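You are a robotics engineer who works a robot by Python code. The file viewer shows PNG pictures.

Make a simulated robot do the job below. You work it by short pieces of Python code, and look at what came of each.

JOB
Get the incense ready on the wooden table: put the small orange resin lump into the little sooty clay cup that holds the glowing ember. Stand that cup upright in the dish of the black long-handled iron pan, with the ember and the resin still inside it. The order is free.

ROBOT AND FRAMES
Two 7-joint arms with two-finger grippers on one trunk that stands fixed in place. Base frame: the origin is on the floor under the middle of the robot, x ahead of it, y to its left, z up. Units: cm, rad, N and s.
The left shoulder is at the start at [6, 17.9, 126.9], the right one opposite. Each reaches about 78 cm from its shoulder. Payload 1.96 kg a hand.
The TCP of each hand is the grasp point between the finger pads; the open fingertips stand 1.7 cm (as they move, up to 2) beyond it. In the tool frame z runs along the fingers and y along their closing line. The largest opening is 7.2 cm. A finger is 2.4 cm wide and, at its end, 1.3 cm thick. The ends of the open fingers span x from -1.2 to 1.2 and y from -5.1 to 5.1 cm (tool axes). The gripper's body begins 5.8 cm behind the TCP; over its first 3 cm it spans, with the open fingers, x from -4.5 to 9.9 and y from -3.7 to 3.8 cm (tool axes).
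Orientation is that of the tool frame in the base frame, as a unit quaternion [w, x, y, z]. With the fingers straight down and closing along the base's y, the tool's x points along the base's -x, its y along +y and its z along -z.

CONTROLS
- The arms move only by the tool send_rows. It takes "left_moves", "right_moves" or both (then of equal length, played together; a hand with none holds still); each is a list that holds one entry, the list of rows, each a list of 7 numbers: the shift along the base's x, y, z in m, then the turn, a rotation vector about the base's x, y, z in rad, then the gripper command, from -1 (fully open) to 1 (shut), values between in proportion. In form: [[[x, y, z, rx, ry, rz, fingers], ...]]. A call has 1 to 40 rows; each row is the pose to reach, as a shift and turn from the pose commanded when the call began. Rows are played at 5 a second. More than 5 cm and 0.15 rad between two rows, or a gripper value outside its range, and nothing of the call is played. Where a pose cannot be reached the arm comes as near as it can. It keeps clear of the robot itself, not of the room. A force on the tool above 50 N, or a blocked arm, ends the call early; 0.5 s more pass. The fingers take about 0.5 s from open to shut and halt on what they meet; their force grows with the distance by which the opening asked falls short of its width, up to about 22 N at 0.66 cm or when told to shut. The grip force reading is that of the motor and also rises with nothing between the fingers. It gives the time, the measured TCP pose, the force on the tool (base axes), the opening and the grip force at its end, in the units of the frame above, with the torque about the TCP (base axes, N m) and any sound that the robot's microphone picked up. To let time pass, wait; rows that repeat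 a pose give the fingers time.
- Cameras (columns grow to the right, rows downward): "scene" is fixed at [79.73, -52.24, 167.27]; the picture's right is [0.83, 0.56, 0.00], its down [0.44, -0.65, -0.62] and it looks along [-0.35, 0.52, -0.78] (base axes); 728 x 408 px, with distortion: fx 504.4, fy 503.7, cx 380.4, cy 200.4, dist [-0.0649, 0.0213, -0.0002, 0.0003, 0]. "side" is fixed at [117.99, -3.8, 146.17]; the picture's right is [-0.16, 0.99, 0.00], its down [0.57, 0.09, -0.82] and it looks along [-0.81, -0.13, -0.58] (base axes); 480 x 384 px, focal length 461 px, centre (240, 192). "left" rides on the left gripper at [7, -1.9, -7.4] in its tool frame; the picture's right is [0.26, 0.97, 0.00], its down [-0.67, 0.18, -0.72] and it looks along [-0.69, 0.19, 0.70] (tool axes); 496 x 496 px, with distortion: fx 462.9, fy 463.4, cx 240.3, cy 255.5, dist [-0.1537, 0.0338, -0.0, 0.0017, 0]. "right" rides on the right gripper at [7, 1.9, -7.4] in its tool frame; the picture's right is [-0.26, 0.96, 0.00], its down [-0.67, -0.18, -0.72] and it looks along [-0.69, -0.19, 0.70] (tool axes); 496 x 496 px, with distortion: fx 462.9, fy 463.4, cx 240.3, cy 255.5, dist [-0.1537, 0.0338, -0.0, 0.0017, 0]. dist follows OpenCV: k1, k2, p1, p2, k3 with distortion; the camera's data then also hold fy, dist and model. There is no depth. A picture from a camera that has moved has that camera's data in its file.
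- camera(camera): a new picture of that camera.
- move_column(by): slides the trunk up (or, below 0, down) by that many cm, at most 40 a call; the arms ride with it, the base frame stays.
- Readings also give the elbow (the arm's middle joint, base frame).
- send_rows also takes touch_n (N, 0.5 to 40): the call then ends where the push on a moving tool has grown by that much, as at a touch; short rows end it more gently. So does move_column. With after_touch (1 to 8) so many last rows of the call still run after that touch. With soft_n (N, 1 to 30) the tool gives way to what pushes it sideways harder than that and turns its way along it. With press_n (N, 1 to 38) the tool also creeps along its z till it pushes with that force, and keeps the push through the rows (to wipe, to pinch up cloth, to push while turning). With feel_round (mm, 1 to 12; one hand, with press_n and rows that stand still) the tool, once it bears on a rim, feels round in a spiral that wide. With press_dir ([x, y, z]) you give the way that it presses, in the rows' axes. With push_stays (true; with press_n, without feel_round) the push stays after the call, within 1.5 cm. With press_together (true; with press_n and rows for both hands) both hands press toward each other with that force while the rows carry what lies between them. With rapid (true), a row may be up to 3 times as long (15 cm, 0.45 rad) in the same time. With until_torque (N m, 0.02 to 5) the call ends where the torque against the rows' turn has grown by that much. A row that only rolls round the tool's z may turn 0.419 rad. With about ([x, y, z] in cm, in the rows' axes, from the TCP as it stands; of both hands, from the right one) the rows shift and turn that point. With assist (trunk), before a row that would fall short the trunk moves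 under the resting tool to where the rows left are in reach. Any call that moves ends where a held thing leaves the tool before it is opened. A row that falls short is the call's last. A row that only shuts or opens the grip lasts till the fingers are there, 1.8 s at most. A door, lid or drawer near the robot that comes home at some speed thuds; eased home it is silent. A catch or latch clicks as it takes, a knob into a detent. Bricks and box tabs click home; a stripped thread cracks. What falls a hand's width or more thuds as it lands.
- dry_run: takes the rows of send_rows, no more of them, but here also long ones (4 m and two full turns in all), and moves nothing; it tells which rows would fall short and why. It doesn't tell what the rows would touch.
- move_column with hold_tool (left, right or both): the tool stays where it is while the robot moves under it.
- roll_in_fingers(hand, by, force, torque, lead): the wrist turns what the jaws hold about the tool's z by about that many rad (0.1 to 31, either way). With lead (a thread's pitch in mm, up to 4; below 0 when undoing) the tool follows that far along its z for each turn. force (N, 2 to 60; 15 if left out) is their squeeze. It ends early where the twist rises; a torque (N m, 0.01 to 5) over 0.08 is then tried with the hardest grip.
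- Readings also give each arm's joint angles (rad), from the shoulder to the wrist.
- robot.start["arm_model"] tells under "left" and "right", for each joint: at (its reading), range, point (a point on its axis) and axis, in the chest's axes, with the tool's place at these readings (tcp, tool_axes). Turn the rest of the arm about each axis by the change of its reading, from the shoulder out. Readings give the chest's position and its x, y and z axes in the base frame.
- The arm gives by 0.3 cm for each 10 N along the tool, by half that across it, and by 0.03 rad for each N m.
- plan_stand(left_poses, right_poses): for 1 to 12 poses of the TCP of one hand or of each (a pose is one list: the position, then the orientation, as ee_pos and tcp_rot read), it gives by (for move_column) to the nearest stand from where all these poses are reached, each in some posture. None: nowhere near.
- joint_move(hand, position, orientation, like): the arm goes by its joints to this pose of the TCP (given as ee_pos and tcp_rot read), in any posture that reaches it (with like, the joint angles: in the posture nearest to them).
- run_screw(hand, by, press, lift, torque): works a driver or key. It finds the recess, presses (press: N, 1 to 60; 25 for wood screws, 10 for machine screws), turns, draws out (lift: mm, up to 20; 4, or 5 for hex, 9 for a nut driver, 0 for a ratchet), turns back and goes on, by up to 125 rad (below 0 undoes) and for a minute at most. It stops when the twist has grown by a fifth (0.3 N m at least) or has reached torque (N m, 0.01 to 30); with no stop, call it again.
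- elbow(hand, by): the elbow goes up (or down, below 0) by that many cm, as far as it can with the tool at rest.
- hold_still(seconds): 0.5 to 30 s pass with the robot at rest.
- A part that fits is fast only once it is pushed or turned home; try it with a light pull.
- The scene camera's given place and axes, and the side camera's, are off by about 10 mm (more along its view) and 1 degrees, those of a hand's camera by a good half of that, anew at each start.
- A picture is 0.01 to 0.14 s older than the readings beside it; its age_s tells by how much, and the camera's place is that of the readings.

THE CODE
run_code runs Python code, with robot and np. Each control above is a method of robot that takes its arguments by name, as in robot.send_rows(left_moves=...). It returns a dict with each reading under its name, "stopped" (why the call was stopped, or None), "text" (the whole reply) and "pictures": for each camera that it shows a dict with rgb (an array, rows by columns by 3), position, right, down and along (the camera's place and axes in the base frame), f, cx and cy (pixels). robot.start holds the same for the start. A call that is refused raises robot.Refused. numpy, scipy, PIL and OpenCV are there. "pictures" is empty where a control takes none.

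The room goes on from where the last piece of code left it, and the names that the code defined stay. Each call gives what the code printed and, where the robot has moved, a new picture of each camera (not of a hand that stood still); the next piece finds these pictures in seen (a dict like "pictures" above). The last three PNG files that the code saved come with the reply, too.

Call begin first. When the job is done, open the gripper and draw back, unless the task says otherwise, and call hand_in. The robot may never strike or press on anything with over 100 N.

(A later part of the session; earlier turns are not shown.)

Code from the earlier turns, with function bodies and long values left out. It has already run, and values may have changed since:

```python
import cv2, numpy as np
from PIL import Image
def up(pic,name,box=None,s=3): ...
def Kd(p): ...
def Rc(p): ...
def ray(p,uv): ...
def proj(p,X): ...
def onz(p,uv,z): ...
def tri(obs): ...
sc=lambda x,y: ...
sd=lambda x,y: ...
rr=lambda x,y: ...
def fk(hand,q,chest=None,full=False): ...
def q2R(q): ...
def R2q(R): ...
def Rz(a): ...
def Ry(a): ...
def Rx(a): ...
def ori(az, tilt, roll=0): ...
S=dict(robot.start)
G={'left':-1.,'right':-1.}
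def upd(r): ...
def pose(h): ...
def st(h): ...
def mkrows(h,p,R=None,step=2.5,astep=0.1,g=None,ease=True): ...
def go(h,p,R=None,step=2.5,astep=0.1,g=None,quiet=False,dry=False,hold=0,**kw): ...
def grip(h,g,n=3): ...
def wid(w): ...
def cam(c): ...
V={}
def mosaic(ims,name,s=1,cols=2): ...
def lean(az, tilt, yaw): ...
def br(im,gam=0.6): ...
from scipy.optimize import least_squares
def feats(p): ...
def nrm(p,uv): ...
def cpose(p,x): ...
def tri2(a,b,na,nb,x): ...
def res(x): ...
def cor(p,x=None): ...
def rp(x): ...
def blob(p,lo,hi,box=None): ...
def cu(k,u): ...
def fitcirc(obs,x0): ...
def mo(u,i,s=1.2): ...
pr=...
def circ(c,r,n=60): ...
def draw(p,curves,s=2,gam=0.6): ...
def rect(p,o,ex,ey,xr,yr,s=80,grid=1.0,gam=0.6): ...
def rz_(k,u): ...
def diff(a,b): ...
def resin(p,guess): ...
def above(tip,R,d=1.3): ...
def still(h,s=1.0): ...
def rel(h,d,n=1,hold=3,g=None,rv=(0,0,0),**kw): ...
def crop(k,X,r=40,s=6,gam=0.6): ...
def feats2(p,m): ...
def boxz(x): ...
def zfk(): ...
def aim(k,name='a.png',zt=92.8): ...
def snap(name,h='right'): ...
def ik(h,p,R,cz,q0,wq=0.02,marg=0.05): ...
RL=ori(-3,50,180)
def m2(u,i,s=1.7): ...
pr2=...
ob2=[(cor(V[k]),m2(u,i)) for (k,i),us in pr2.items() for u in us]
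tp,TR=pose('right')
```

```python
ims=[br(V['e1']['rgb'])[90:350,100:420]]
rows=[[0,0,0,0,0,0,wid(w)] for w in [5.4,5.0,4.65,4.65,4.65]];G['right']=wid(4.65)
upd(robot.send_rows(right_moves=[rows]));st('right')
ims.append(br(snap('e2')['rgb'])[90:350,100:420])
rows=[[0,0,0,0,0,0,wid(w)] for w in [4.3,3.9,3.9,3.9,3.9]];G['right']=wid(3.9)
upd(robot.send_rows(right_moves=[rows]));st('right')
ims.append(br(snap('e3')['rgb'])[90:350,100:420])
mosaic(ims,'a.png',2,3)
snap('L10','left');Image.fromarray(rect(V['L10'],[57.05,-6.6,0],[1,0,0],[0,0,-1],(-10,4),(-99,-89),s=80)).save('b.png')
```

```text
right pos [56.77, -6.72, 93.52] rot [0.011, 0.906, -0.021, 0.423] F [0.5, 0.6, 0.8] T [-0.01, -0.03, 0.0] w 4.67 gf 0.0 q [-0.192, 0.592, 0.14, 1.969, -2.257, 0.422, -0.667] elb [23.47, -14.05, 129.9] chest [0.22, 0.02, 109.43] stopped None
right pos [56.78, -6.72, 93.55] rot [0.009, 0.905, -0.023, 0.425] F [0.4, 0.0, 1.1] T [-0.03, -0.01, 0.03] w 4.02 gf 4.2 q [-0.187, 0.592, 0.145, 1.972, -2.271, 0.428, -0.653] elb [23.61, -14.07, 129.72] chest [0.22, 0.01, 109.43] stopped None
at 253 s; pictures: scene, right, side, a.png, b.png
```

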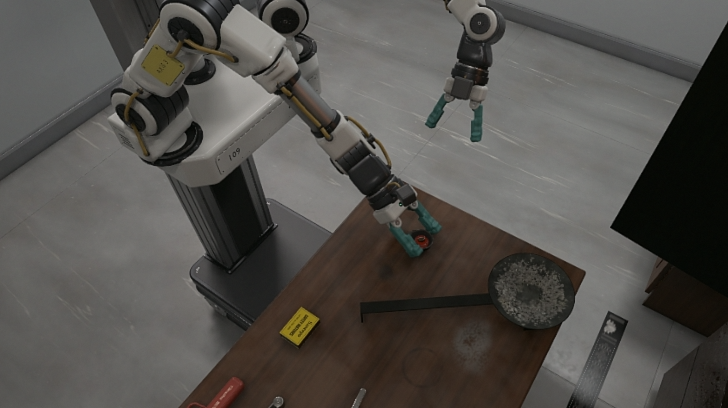

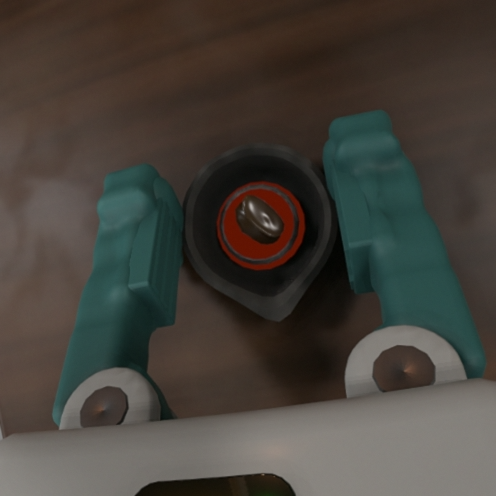

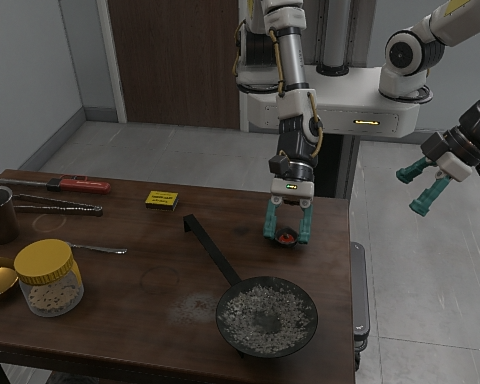

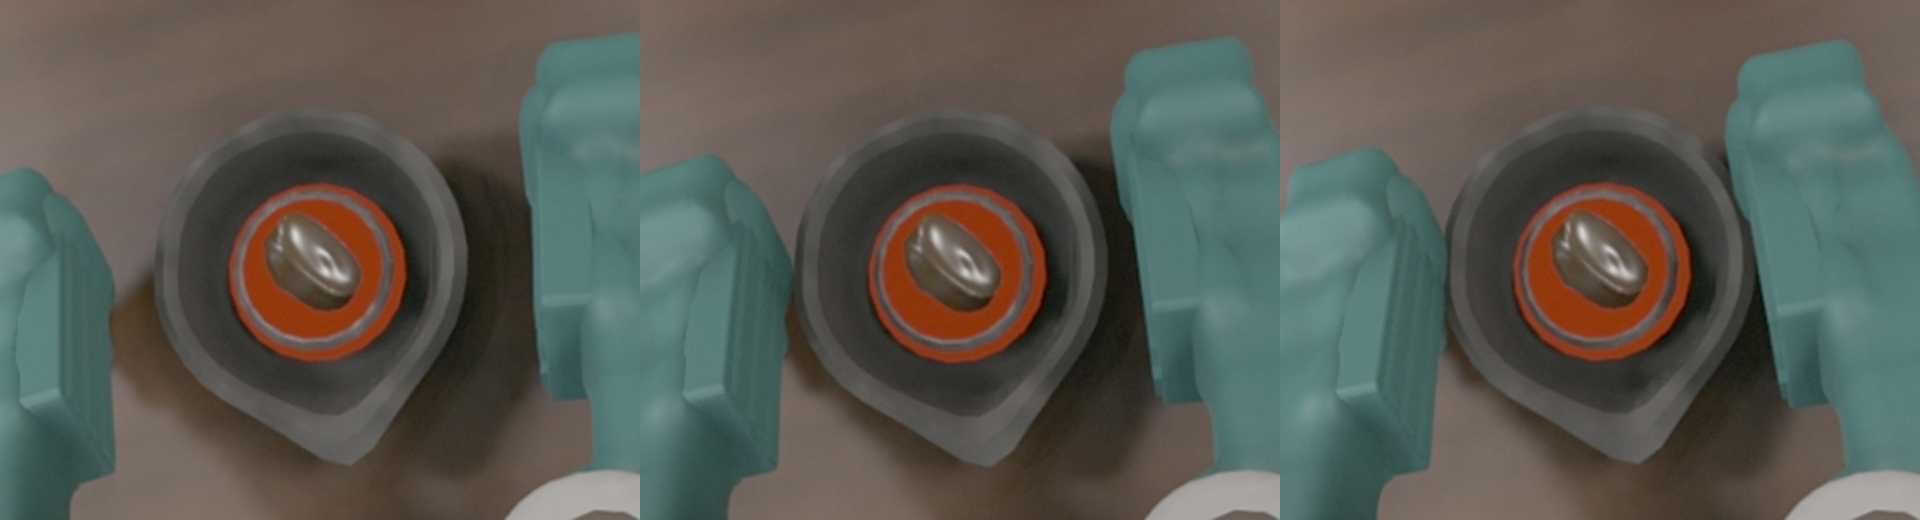

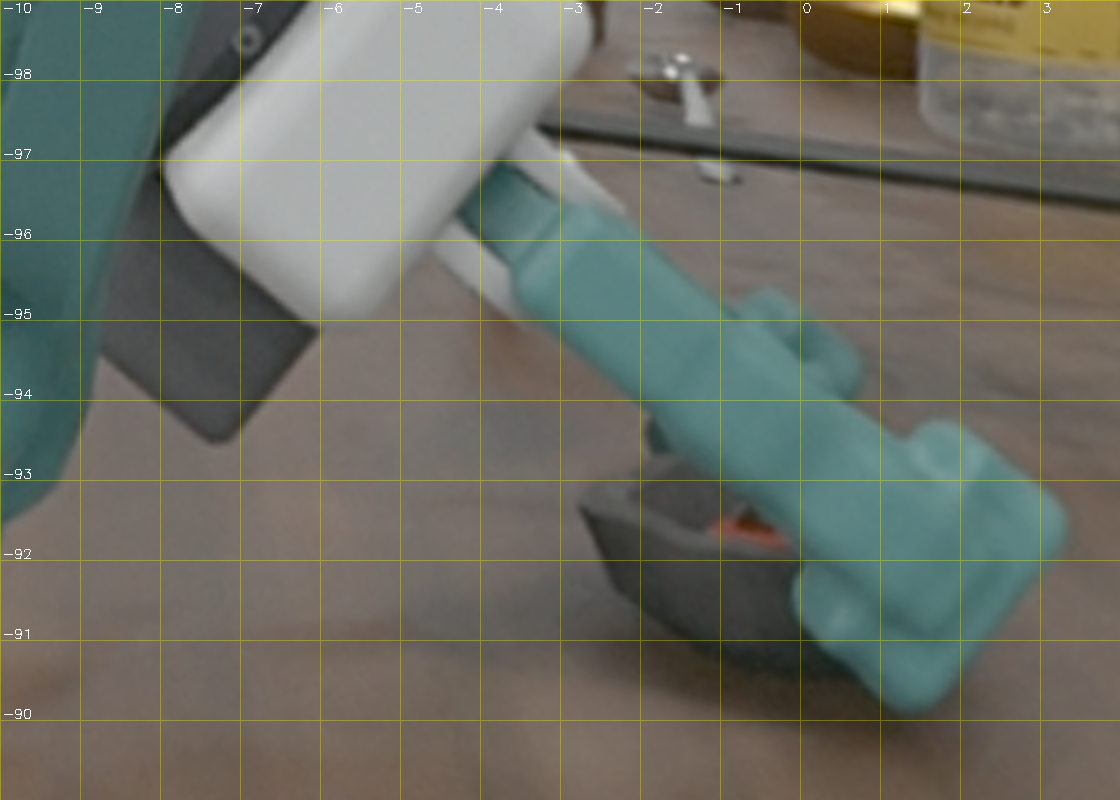

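```python
grip('right',wid(3.58),5)
ims=[br(snap('e4')['rgb'])[90:350,100:420]]
zpick=S['right_ee_pos'][2]
rel('right',[0,0,1.0],n=6,hold=4)
ims.append(br(snap('e5')['rgb'])[90:350,100:420])
still('right',2)
ims.append(br(snap('e6')['rgb'])[90:350,100:420])
mosaic(ims,'a.png',2,3)
snap('L11','left');Image.fromarray(rect(V['L11'],[57.05,-6.6,0],[1,0,0],[0,0,-1],(-10,4),(-99,-89),s=80)).save('b.png')
```

```text
right pos [56.72, -6.77, 93.56] rot [0.01, 0.905, -0.022, 0.426] F [0.1, -0.5, -0.4] T [0.01, -0.01, -0.02] w 4.02 gf 12.0 q [-0.185, 0.59, 0.145, 1.976, -2.271, 0.428, -0.653] elb [23.61, -14.07, 129.72] chest [0.22, 0.01, 109.43] stopped None
right pos [56.73, -6.65, 94.75] F [0.7, -0.1, -0.3] T [-0.04, 0.01, 0.01] w 4.02 gf 12.1 None
right pos [56.73, -6.65, 94.75] F [-0.7, -0.5, -0.3] T [0.01, -0.02, -0.03] w 4.02 gf 12.2
at 259 s; pictures: scene, right, side, a.png, b.png
```

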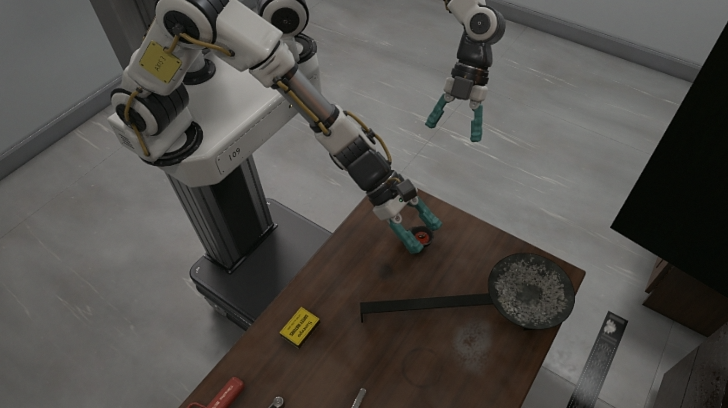

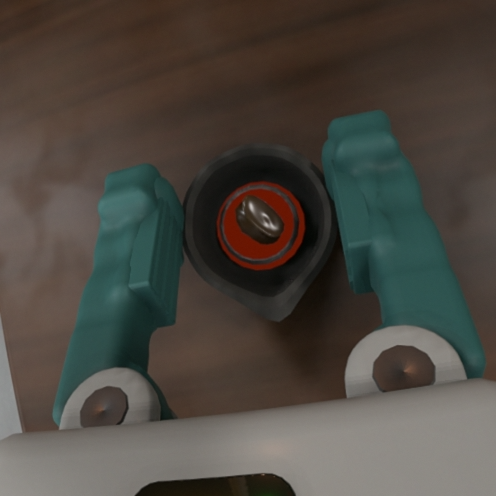

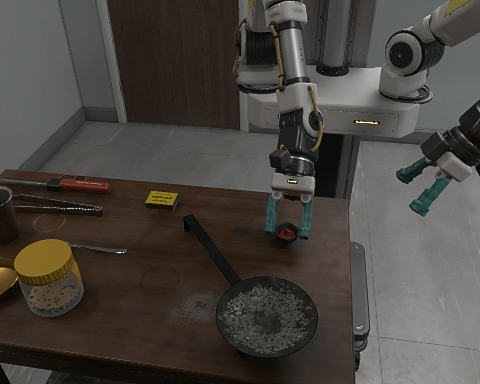

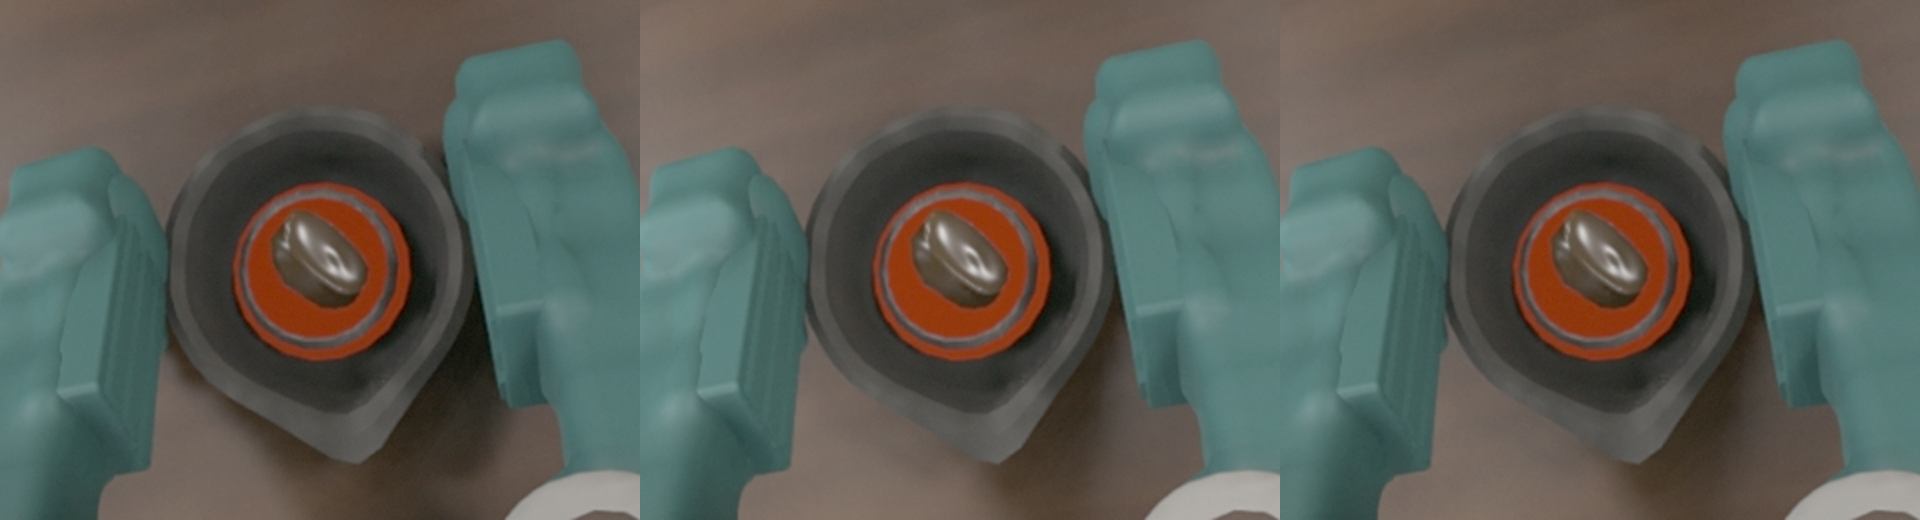

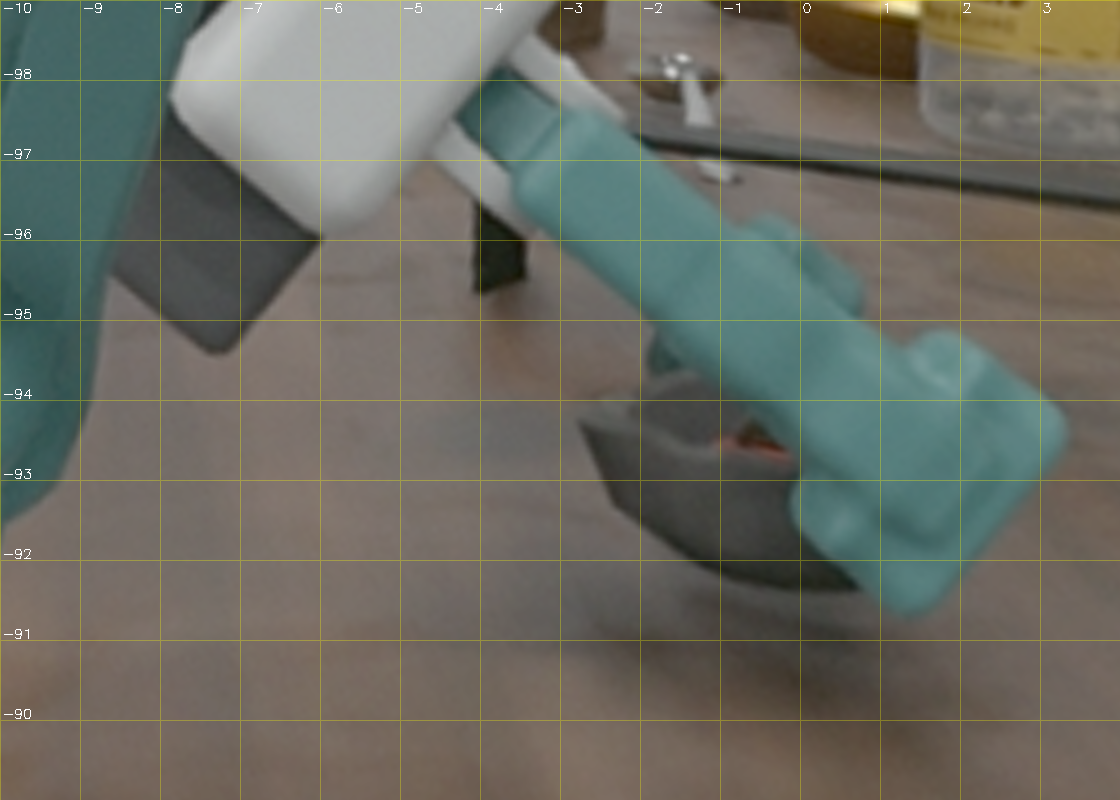

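```python
ims=[]
for tgt,stp in [([58,-6.8,100.8],0.6),([68,-7.4,100.8],0.7),([77.4,-7.85,100.6],0.5)]:
    go('right',tgt,RL,step=stp)
    ims.append(br(snap('e7')['rgb'])[90:350,100:420])
    if S['stopped']: break
mosaic(ims,'a.png',2,3)
go('left',[60,11,101],ori(-50,40),dry=True)
```

```text
right pos [58.04, -6.84, 100.74] rot [0.011, 0.907, -0.021, 0.421] F [-0.1, -0.1, 0.9] T [0.02, -0.01, -0.02] w 4.02 gf 12.0 q [-0.311, 0.431, -0.009, 1.918, -1.74, 0.272, -1.161] elb [19.59, -13.43, 132.51] chest [0.21, 0.01, 109.43] stopped None
right pos [68.04, -7.49, 100.88] rot [0.012, 0.905, -0.026, 0.424] F [0.3, 1.3, -1.0] T [0.01, 0.0, 0.0] w 4.02 gf 12.1 q [-0.115, 0.733, 0.168, 1.424, -1.218, 0.321, -1.833] elb [26.44, -14.96, 127.32] chest [0.25, 0.01, 109.43] stopped None
right pos [77.19, -7.84, 100.49] rot [0.01, 0.906, -0.023, 0.422] F [-0.6, -1.0, -0.5] T [-0.03, 0.02, 0.0] w 4.02 gf 12.0 q [-0.038, 1.22, 0.482, 0.606, -0.963, 0.595, -2.475] elb [32.23, -15.14, 115.66] chest [0.4, -0.07, 109.33] stopped None
every row is in reach
at 272 s; pictures: scene, right, side, a.png
```

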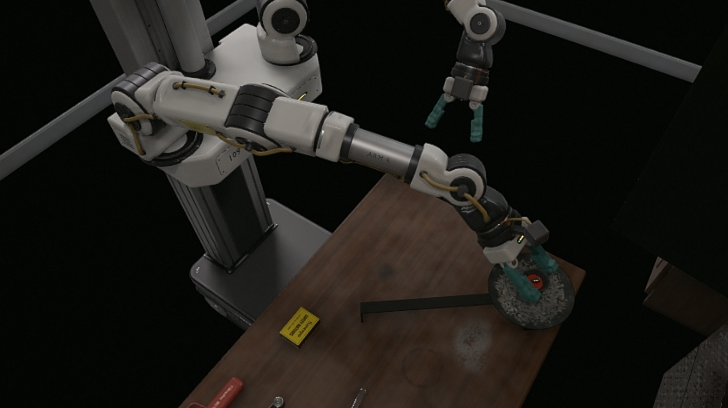

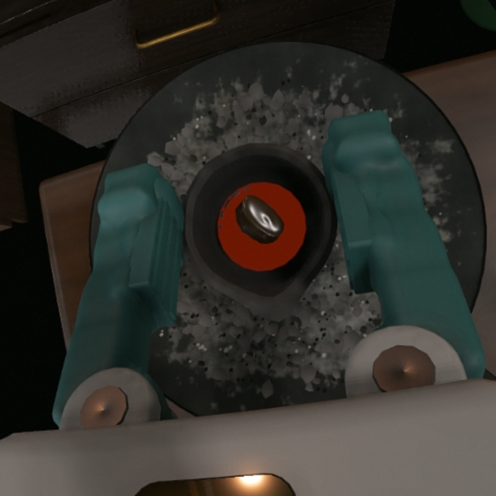

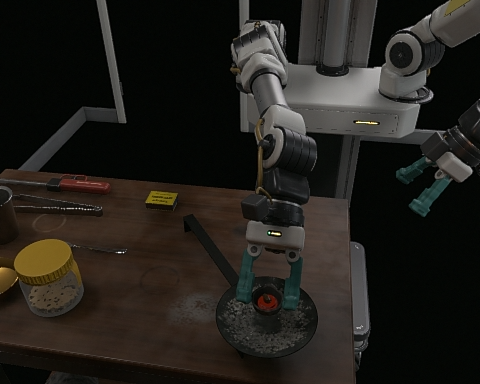

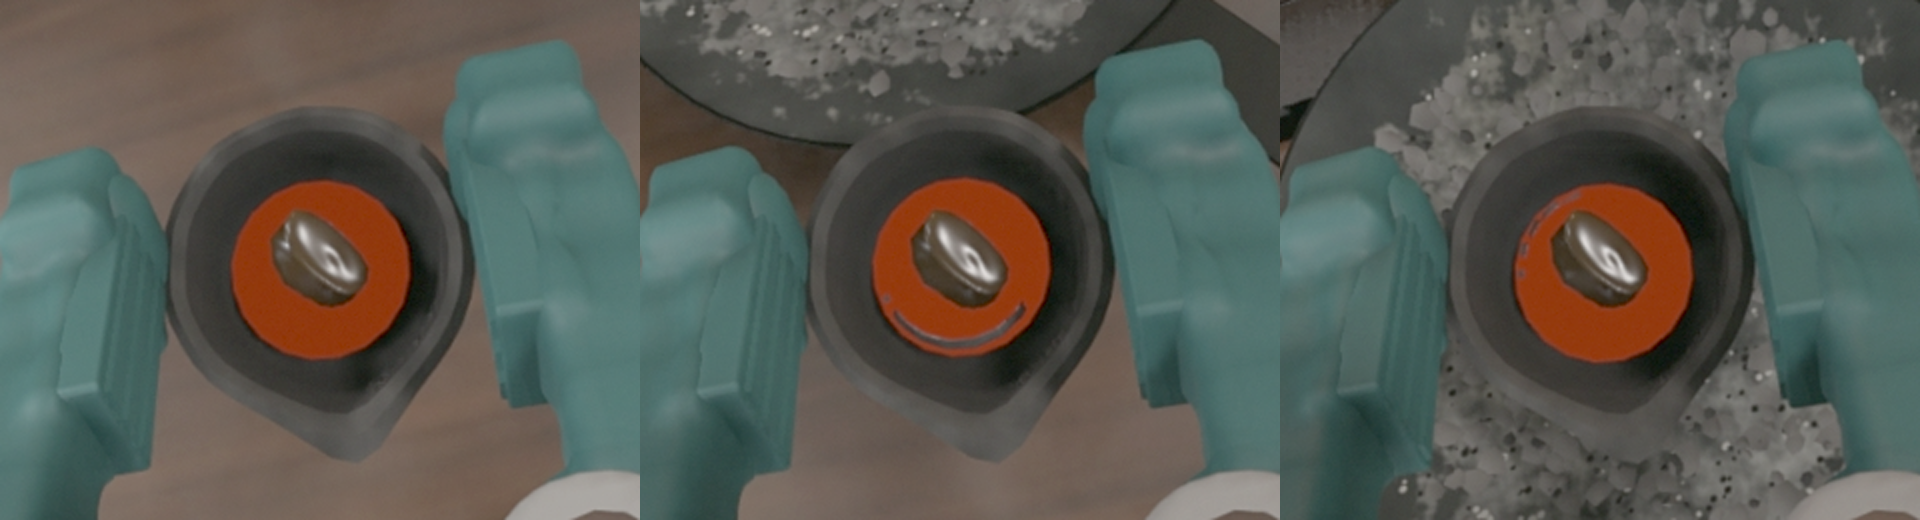

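```python
go('left',[60,11,101],ori(-50,40))
p=cor(snap('f0'));snap('L12','left')
us=[(91,220),(103,160),(140,100),(200,58),(290,41),(380,62),(450,125),(486,210),(478,285),(160,378),(205,413)]
s=least_squares(lambda x:[np.linalg.norm(onz(p,u,96.2)[:2]-x[:2])-x[2] for u in us],[78,-7,7]);print('dish',s.x,np.abs(s.fun).mean())
tp,TR=pose('right');print('tcp',tp,'cup',onz(p,(260,222),tp[2]-0.9))
Image.fromarray(draw(p,[circ([s.x[0],s.x[1],96.2],s.x[2])],2)).save('a.png')
Image.fromarray(rect(V['L12'],[78,-7.85,0],[.8,.6,0],[0,0,-1],(-11,9),(-105,-90),s=55)).save('b.png')
```

```text
left pos [59.94, 11.06, 101.02] rot [0.309, 0.401, 0.85, -0.147] F [-0.7, 0.1, 0.7] T [0.03, -0.05, 0.0] w 7.24 gf 0.0 q [0.628, 0.745, 0.801, 1.56, 0.098, 0.578, -1.047] elb [23.32, 27.54, 127.6] chest [0.43, -0.09, 109.33] stopped None
dish [78.18  -7.865  6.832] 0.09298574701121867
tcp [ 77.2   -7.85 100.46] cup [77.871 -7.92  99.56 ]
at 274 s; pictures: scene, left, side, a.png, b.png
```

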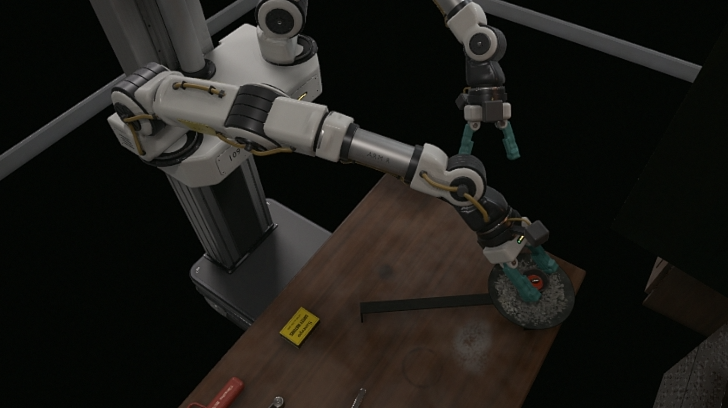

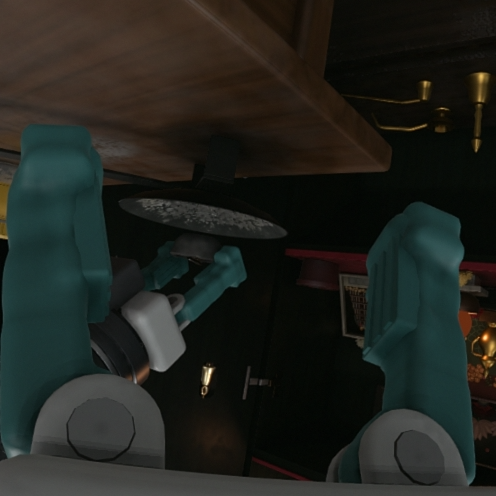

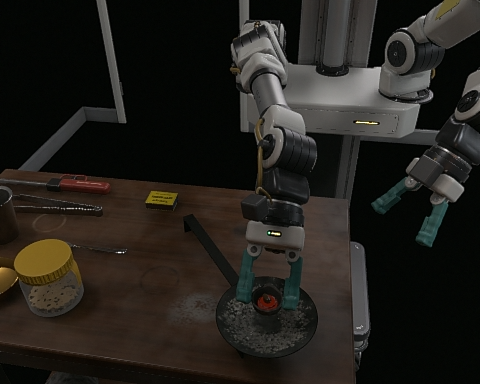

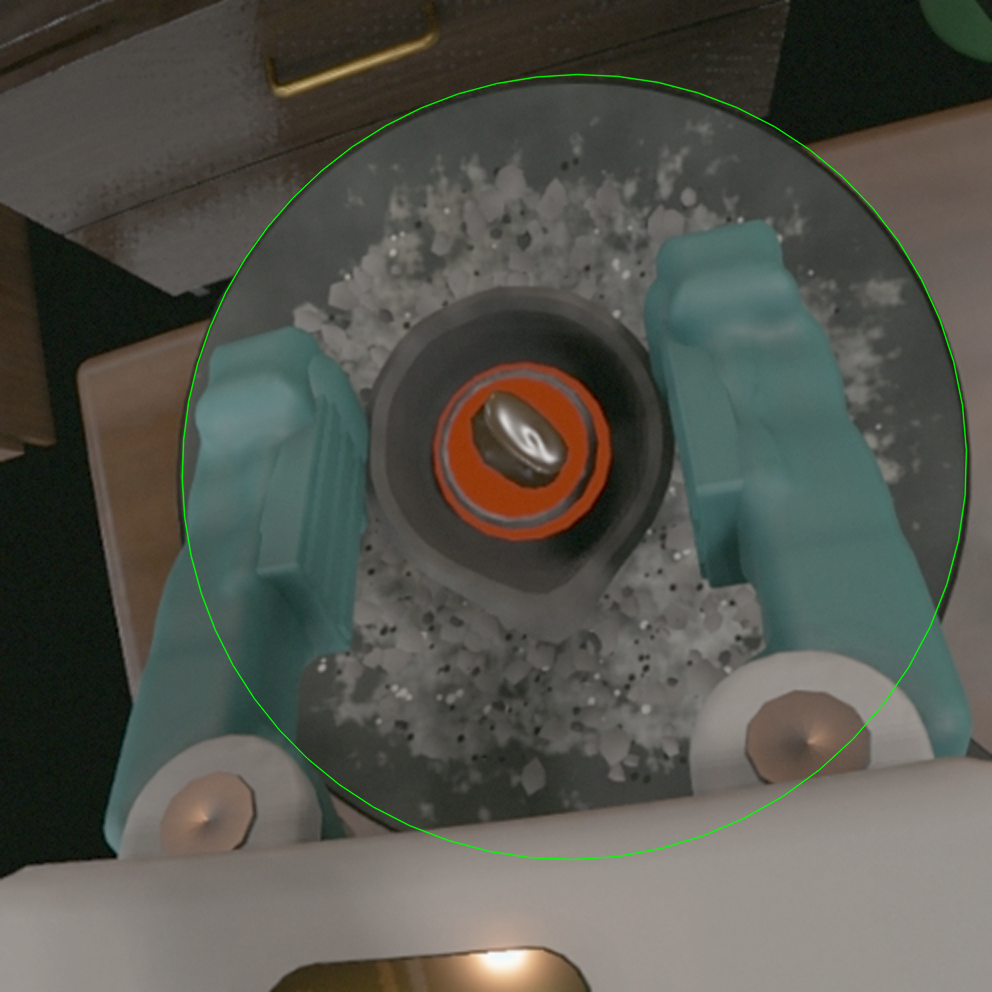

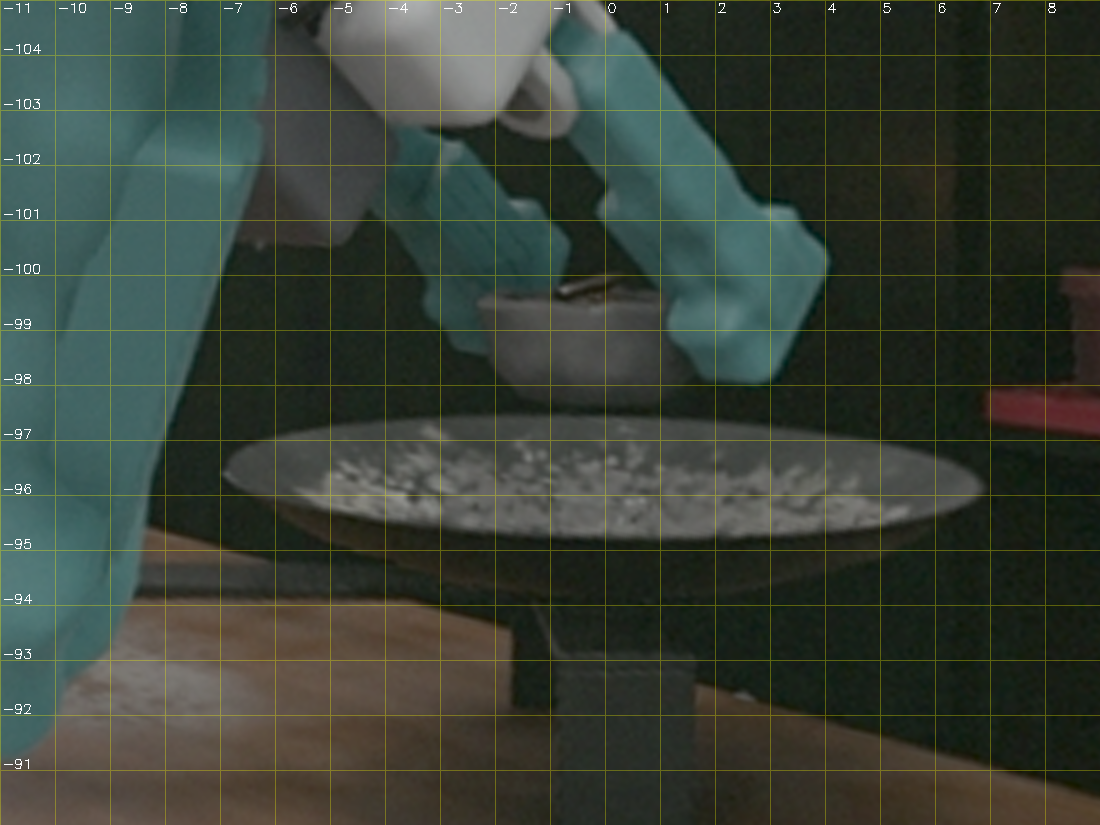

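```python
go('right',[77.4,-7.8,98.2],RL,step=0.4,hold=1,touch_n=4)
rows=[[0,0,-0.001*(i+1),0,0,0,G['right']] for i in range(17)]
r=upd(robot.send_rows(right_moves=[rows],touch_n=2.0)); print(r['stopped']);still('right');st('right')
snap('f1');snap('L13','left')
up({'rgb':br(V['f1']['rgb'])},'a.png',None,2)
Image.fromarray(rect(V['L13'],[78,-7.85,0],[.8,.6,0],[0,0,-1],(-11,9),(-103,-90),s=55)).save('b.png')
```

```text
right pos [77.59, -7.73, 98.27] rot [0.01, 0.906, -0.023, 0.422] F [0.7, -0.2, -0.6] T [0.01, 0.01, 0.03] w 4.02 gf 12.2 q [-0.052, 1.274, 0.466, 0.572, -0.97, 0.569, -2.463] elb [32.62, -15.12, 114.08] chest [0.42, -0.09, 109.33] stopped None
stopped in row 10 (right hand): the force on the tool changed by as much as was asked; the commanded pose now lies on the row's line, as far along as the tool got
right pos [77.44, -7.69, 97.71] F [0.4, 0.1, 0.3] T [0.0, -0.02, -0.01] w 4.02 gf 12.1
right pos [77.44, -7.69, 97.71] rot [0.011, 0.906, -0.024, 0.422] F [0.4, 0.1, 0.3] T [0.0, -0.02, -0.01] w 4.02 gf 12.1 q [-0.052, 1.278, 0.454, 0.586, -0.977, 0.555, -2.445] elb [32.62, -15.12, 114.08] chest [0.41, -0.09, 109.33] stopped None
at 280 s; pictures: scene, right, side, a.png, b.png
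```

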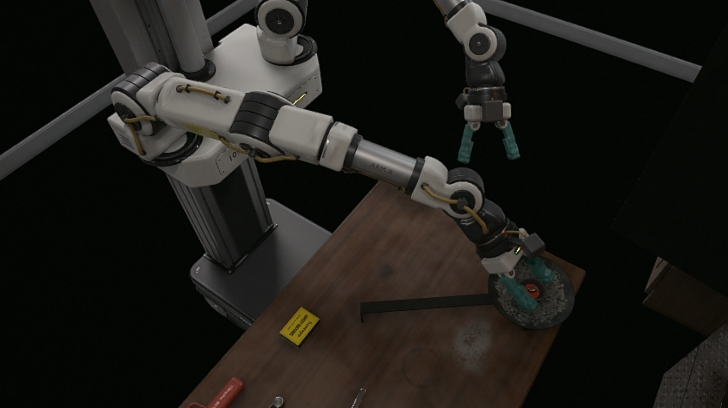

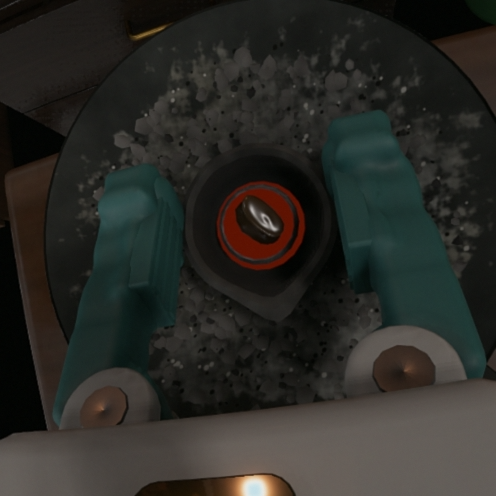

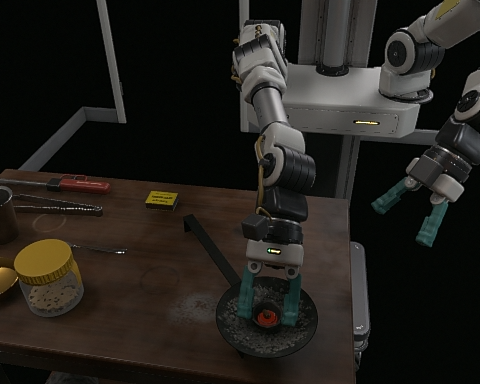

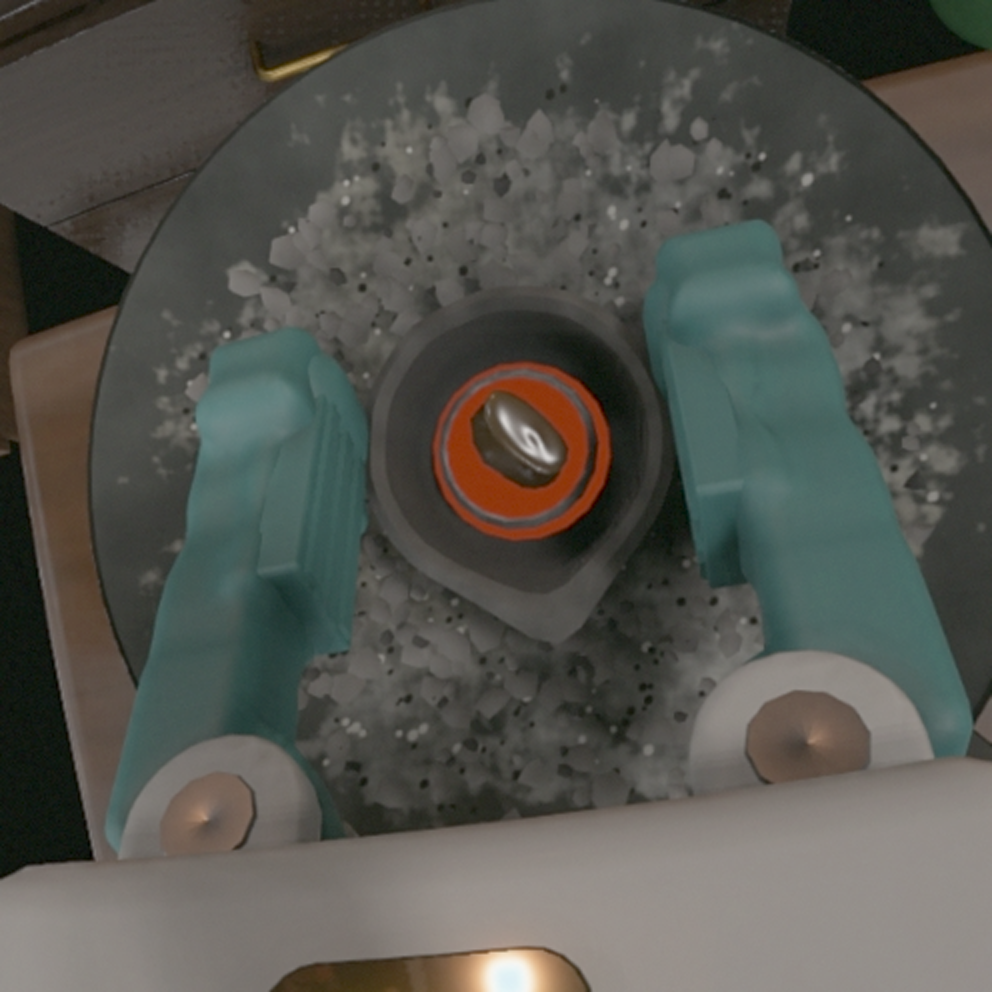

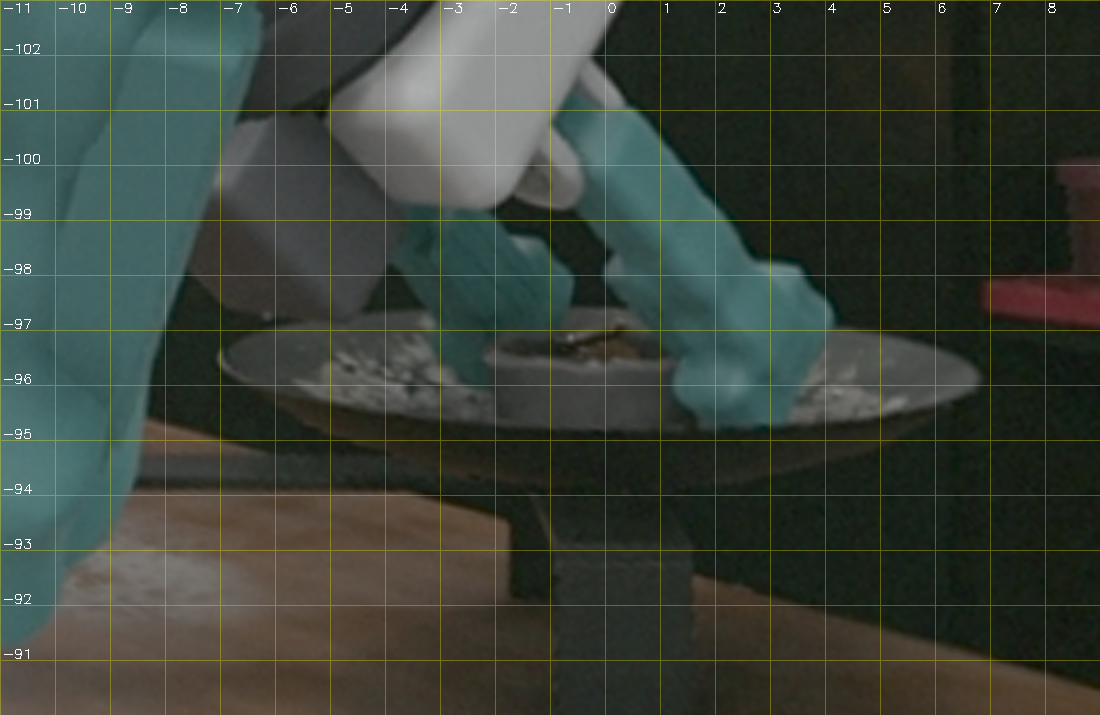

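```python
for i in range(4):
    rel('right',[0,0,-0.08],hold=5)
    if S['right_force'][2]>1.8: break
snap('f2');up({'rgb':br(V['f2']['rgb'])},'a.png',None,2)
```

```text
right pos [77.49, -7.73, 97.7] F [0.3, 0.5, 3.0] T [-0.02, -0.01, 0.03] w 4.02 gf 11.8 None
at 281 s; pictures: scene, side, a.png
```

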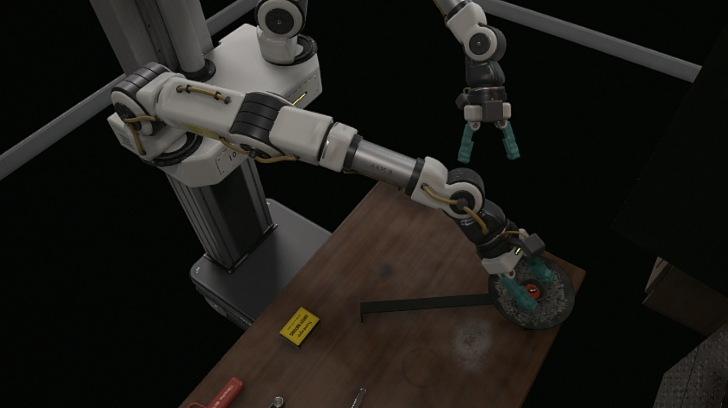

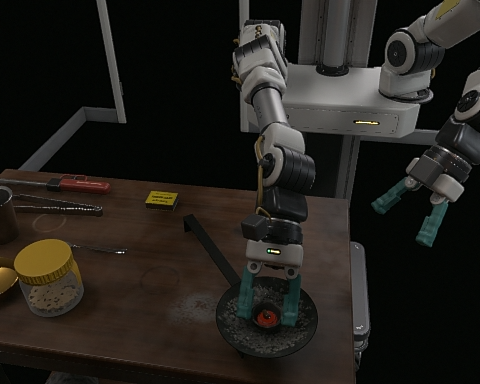

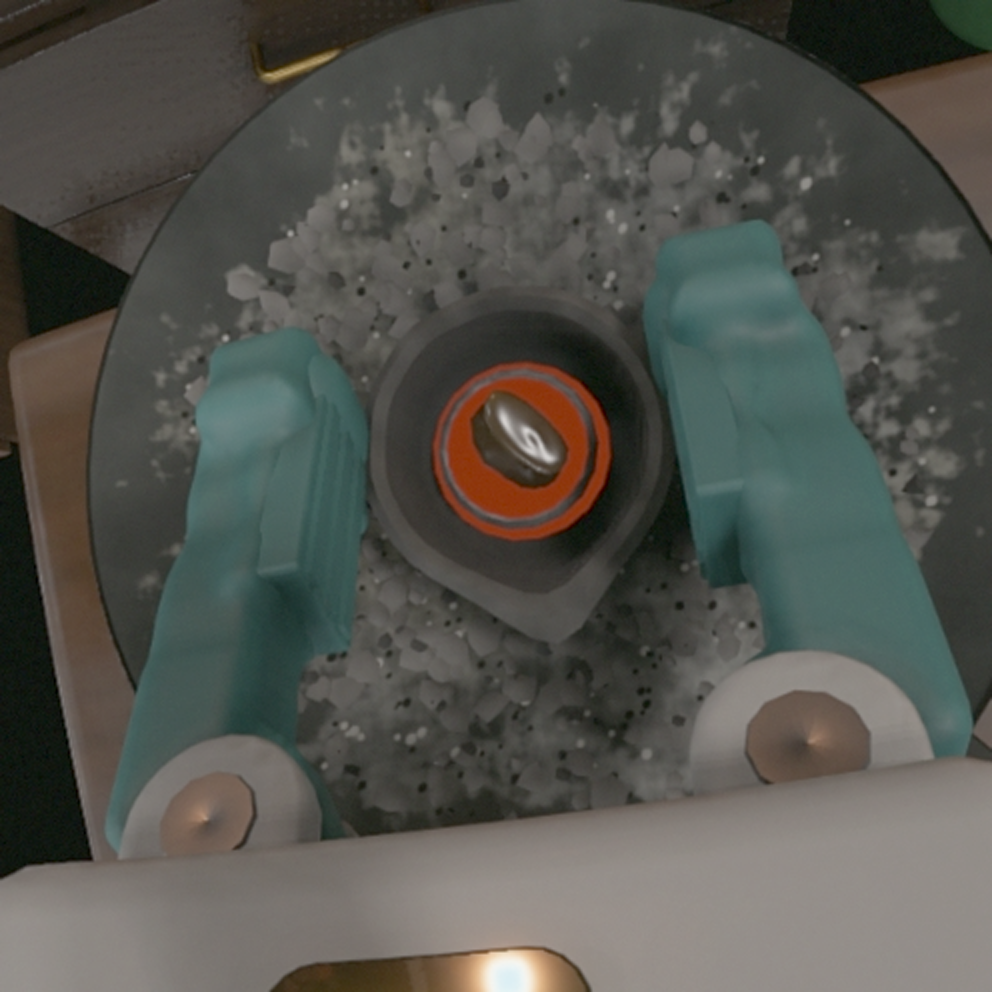

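```python
rel('right',[0,0,0.08],hold=2)
rows=[[0,0,0,0,0,0,wid(w)] for w in [3.95,4.35,4.7,4.7,4.7]];G['right']=wid(4.7)
r=upd(robot.send_rows(right_moves=[rows]));st('right')
ims=[br(V['f2']['rgb'])[90:350,100:420],br(snap('f3')['rgb'])[90:350,100:420]]
mosaic(ims,'a.png',2.5,2)
```

```text
right pos [77.49, -7.72, 97.71] F [0.7, -0.3, 0.8] T [-0.04, -0.01, 0.0] w 4.02 gf 11.9 None
right pos [77.48, -7.66, 97.68] rot [0.011, 0.907, -0.024, 0.421] F [-0.3, -0.5, 0.2] T [-0.01, 0.0, 0.01] w 4.73 gf 0.0 q [-0.058, 1.286, 0.456, 0.569, -0.974, 0.565, -2.45] elb [32.64, -14.83, 113.87] chest [0.42, -0.09, 109.33] stopped None
at 284 s; pictures: scene, right, side, a.png
```

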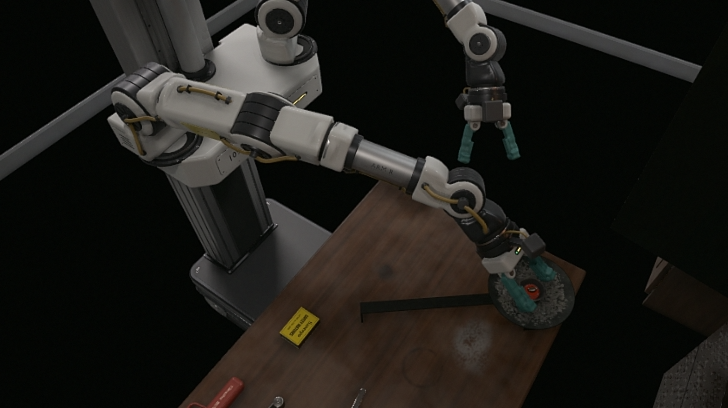

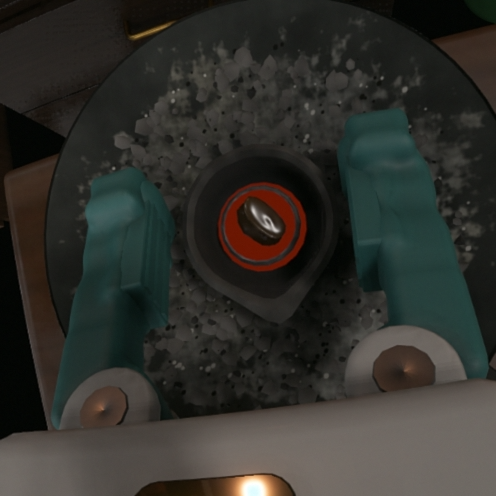

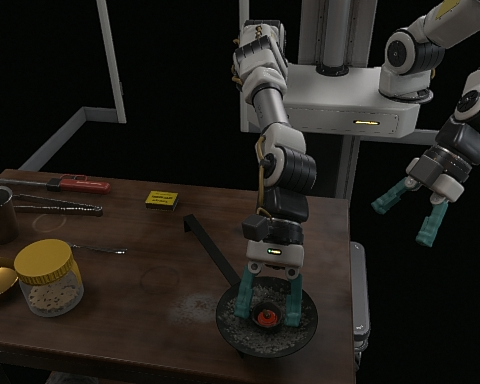

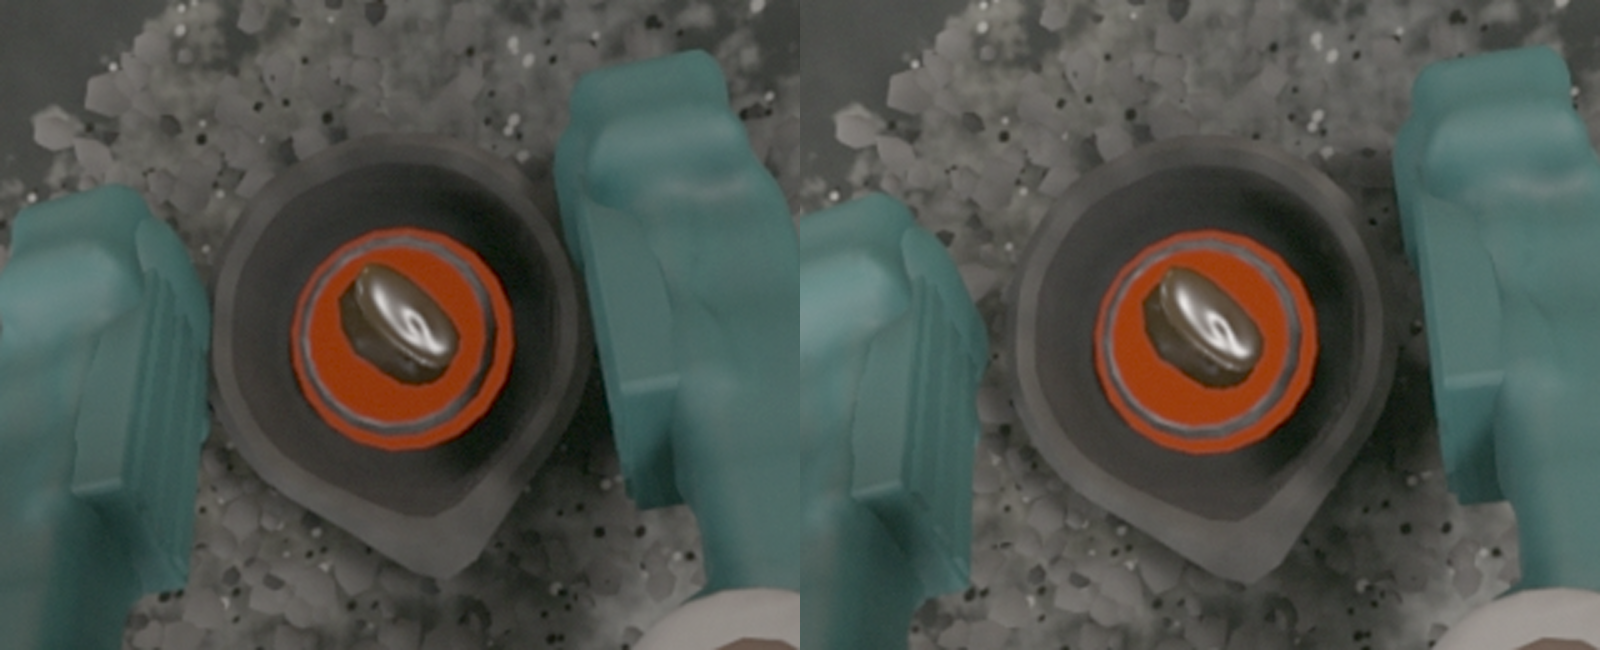

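```python
rel('right',[0,0,0.4],n=2,hold=1)
rel('right',[0,0,0.6],n=3,hold=1,g=wid(5.3))
rel('right',[-0.4,0,3.5],n=7,hold=1)
go('right',[74,-8,104],RL,step=1.0,g=-1)
snap('f4');snap('L14','left')
go('right',[55,-14,110],RL,step=2)
snap('L15','left')
up({'rgb':br(V['f4']['rgb'])},'a.png',None,2)
Image.fromarray(rect(V['L15'],[78,-7.85,0],[.8,.6,0],[0,0,-1],(-9,9),(-101,-90),s=65,gam=.5)).save('b.png')
```

```text
right pos [77.48, -7.76, 98.01] F [-0.1, 0.4, -0.2] T [-0.03, 0.03, 0.0] w 4.73 gf 0.1 None
right pos [77.48, -7.66, 98.6] F [0.1, 0.0, 0.7] T [0.01, -0.03, -0.01] w 5.32 gf 0.0 None
right pos [77.15, -7.85, 102.14] F [-0.2, -0.3, 0.3] T [0.01, -0.03, 0.0] w 5.32 gf 0.0 None
right pos [73.95, -7.82, 103.83] rot [0.012, 0.906, -0.025, 0.422] F [0.2, 0.7, 0.5] T [0.0, 0.01, -0.01] w 7.21 gf 0.1 q [0.003, 0.949, 0.405, 0.984, -0.99, 0.522, -2.295] elb [29.78, -16.9, 122.42] chest [0.4, -0.09, 109.33] stopped None
right pos [54.95, -14.13, 110.19] rot [0.011, 0.905, -0.025, 0.424] F [0.1, -0.9, 0.2] T [0.01, 0.01, 0.01] w 7.21 gf 0.1 q [0.201, 0.108, 0.347, 2.026, -0.901, 0.222, -2.154] elb [12.1, -18.02, 135.66] chest [0.15, 0.06, 109.41] stopped None
at 293 s; pictures: scene, right, side, a.png, b.png
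```

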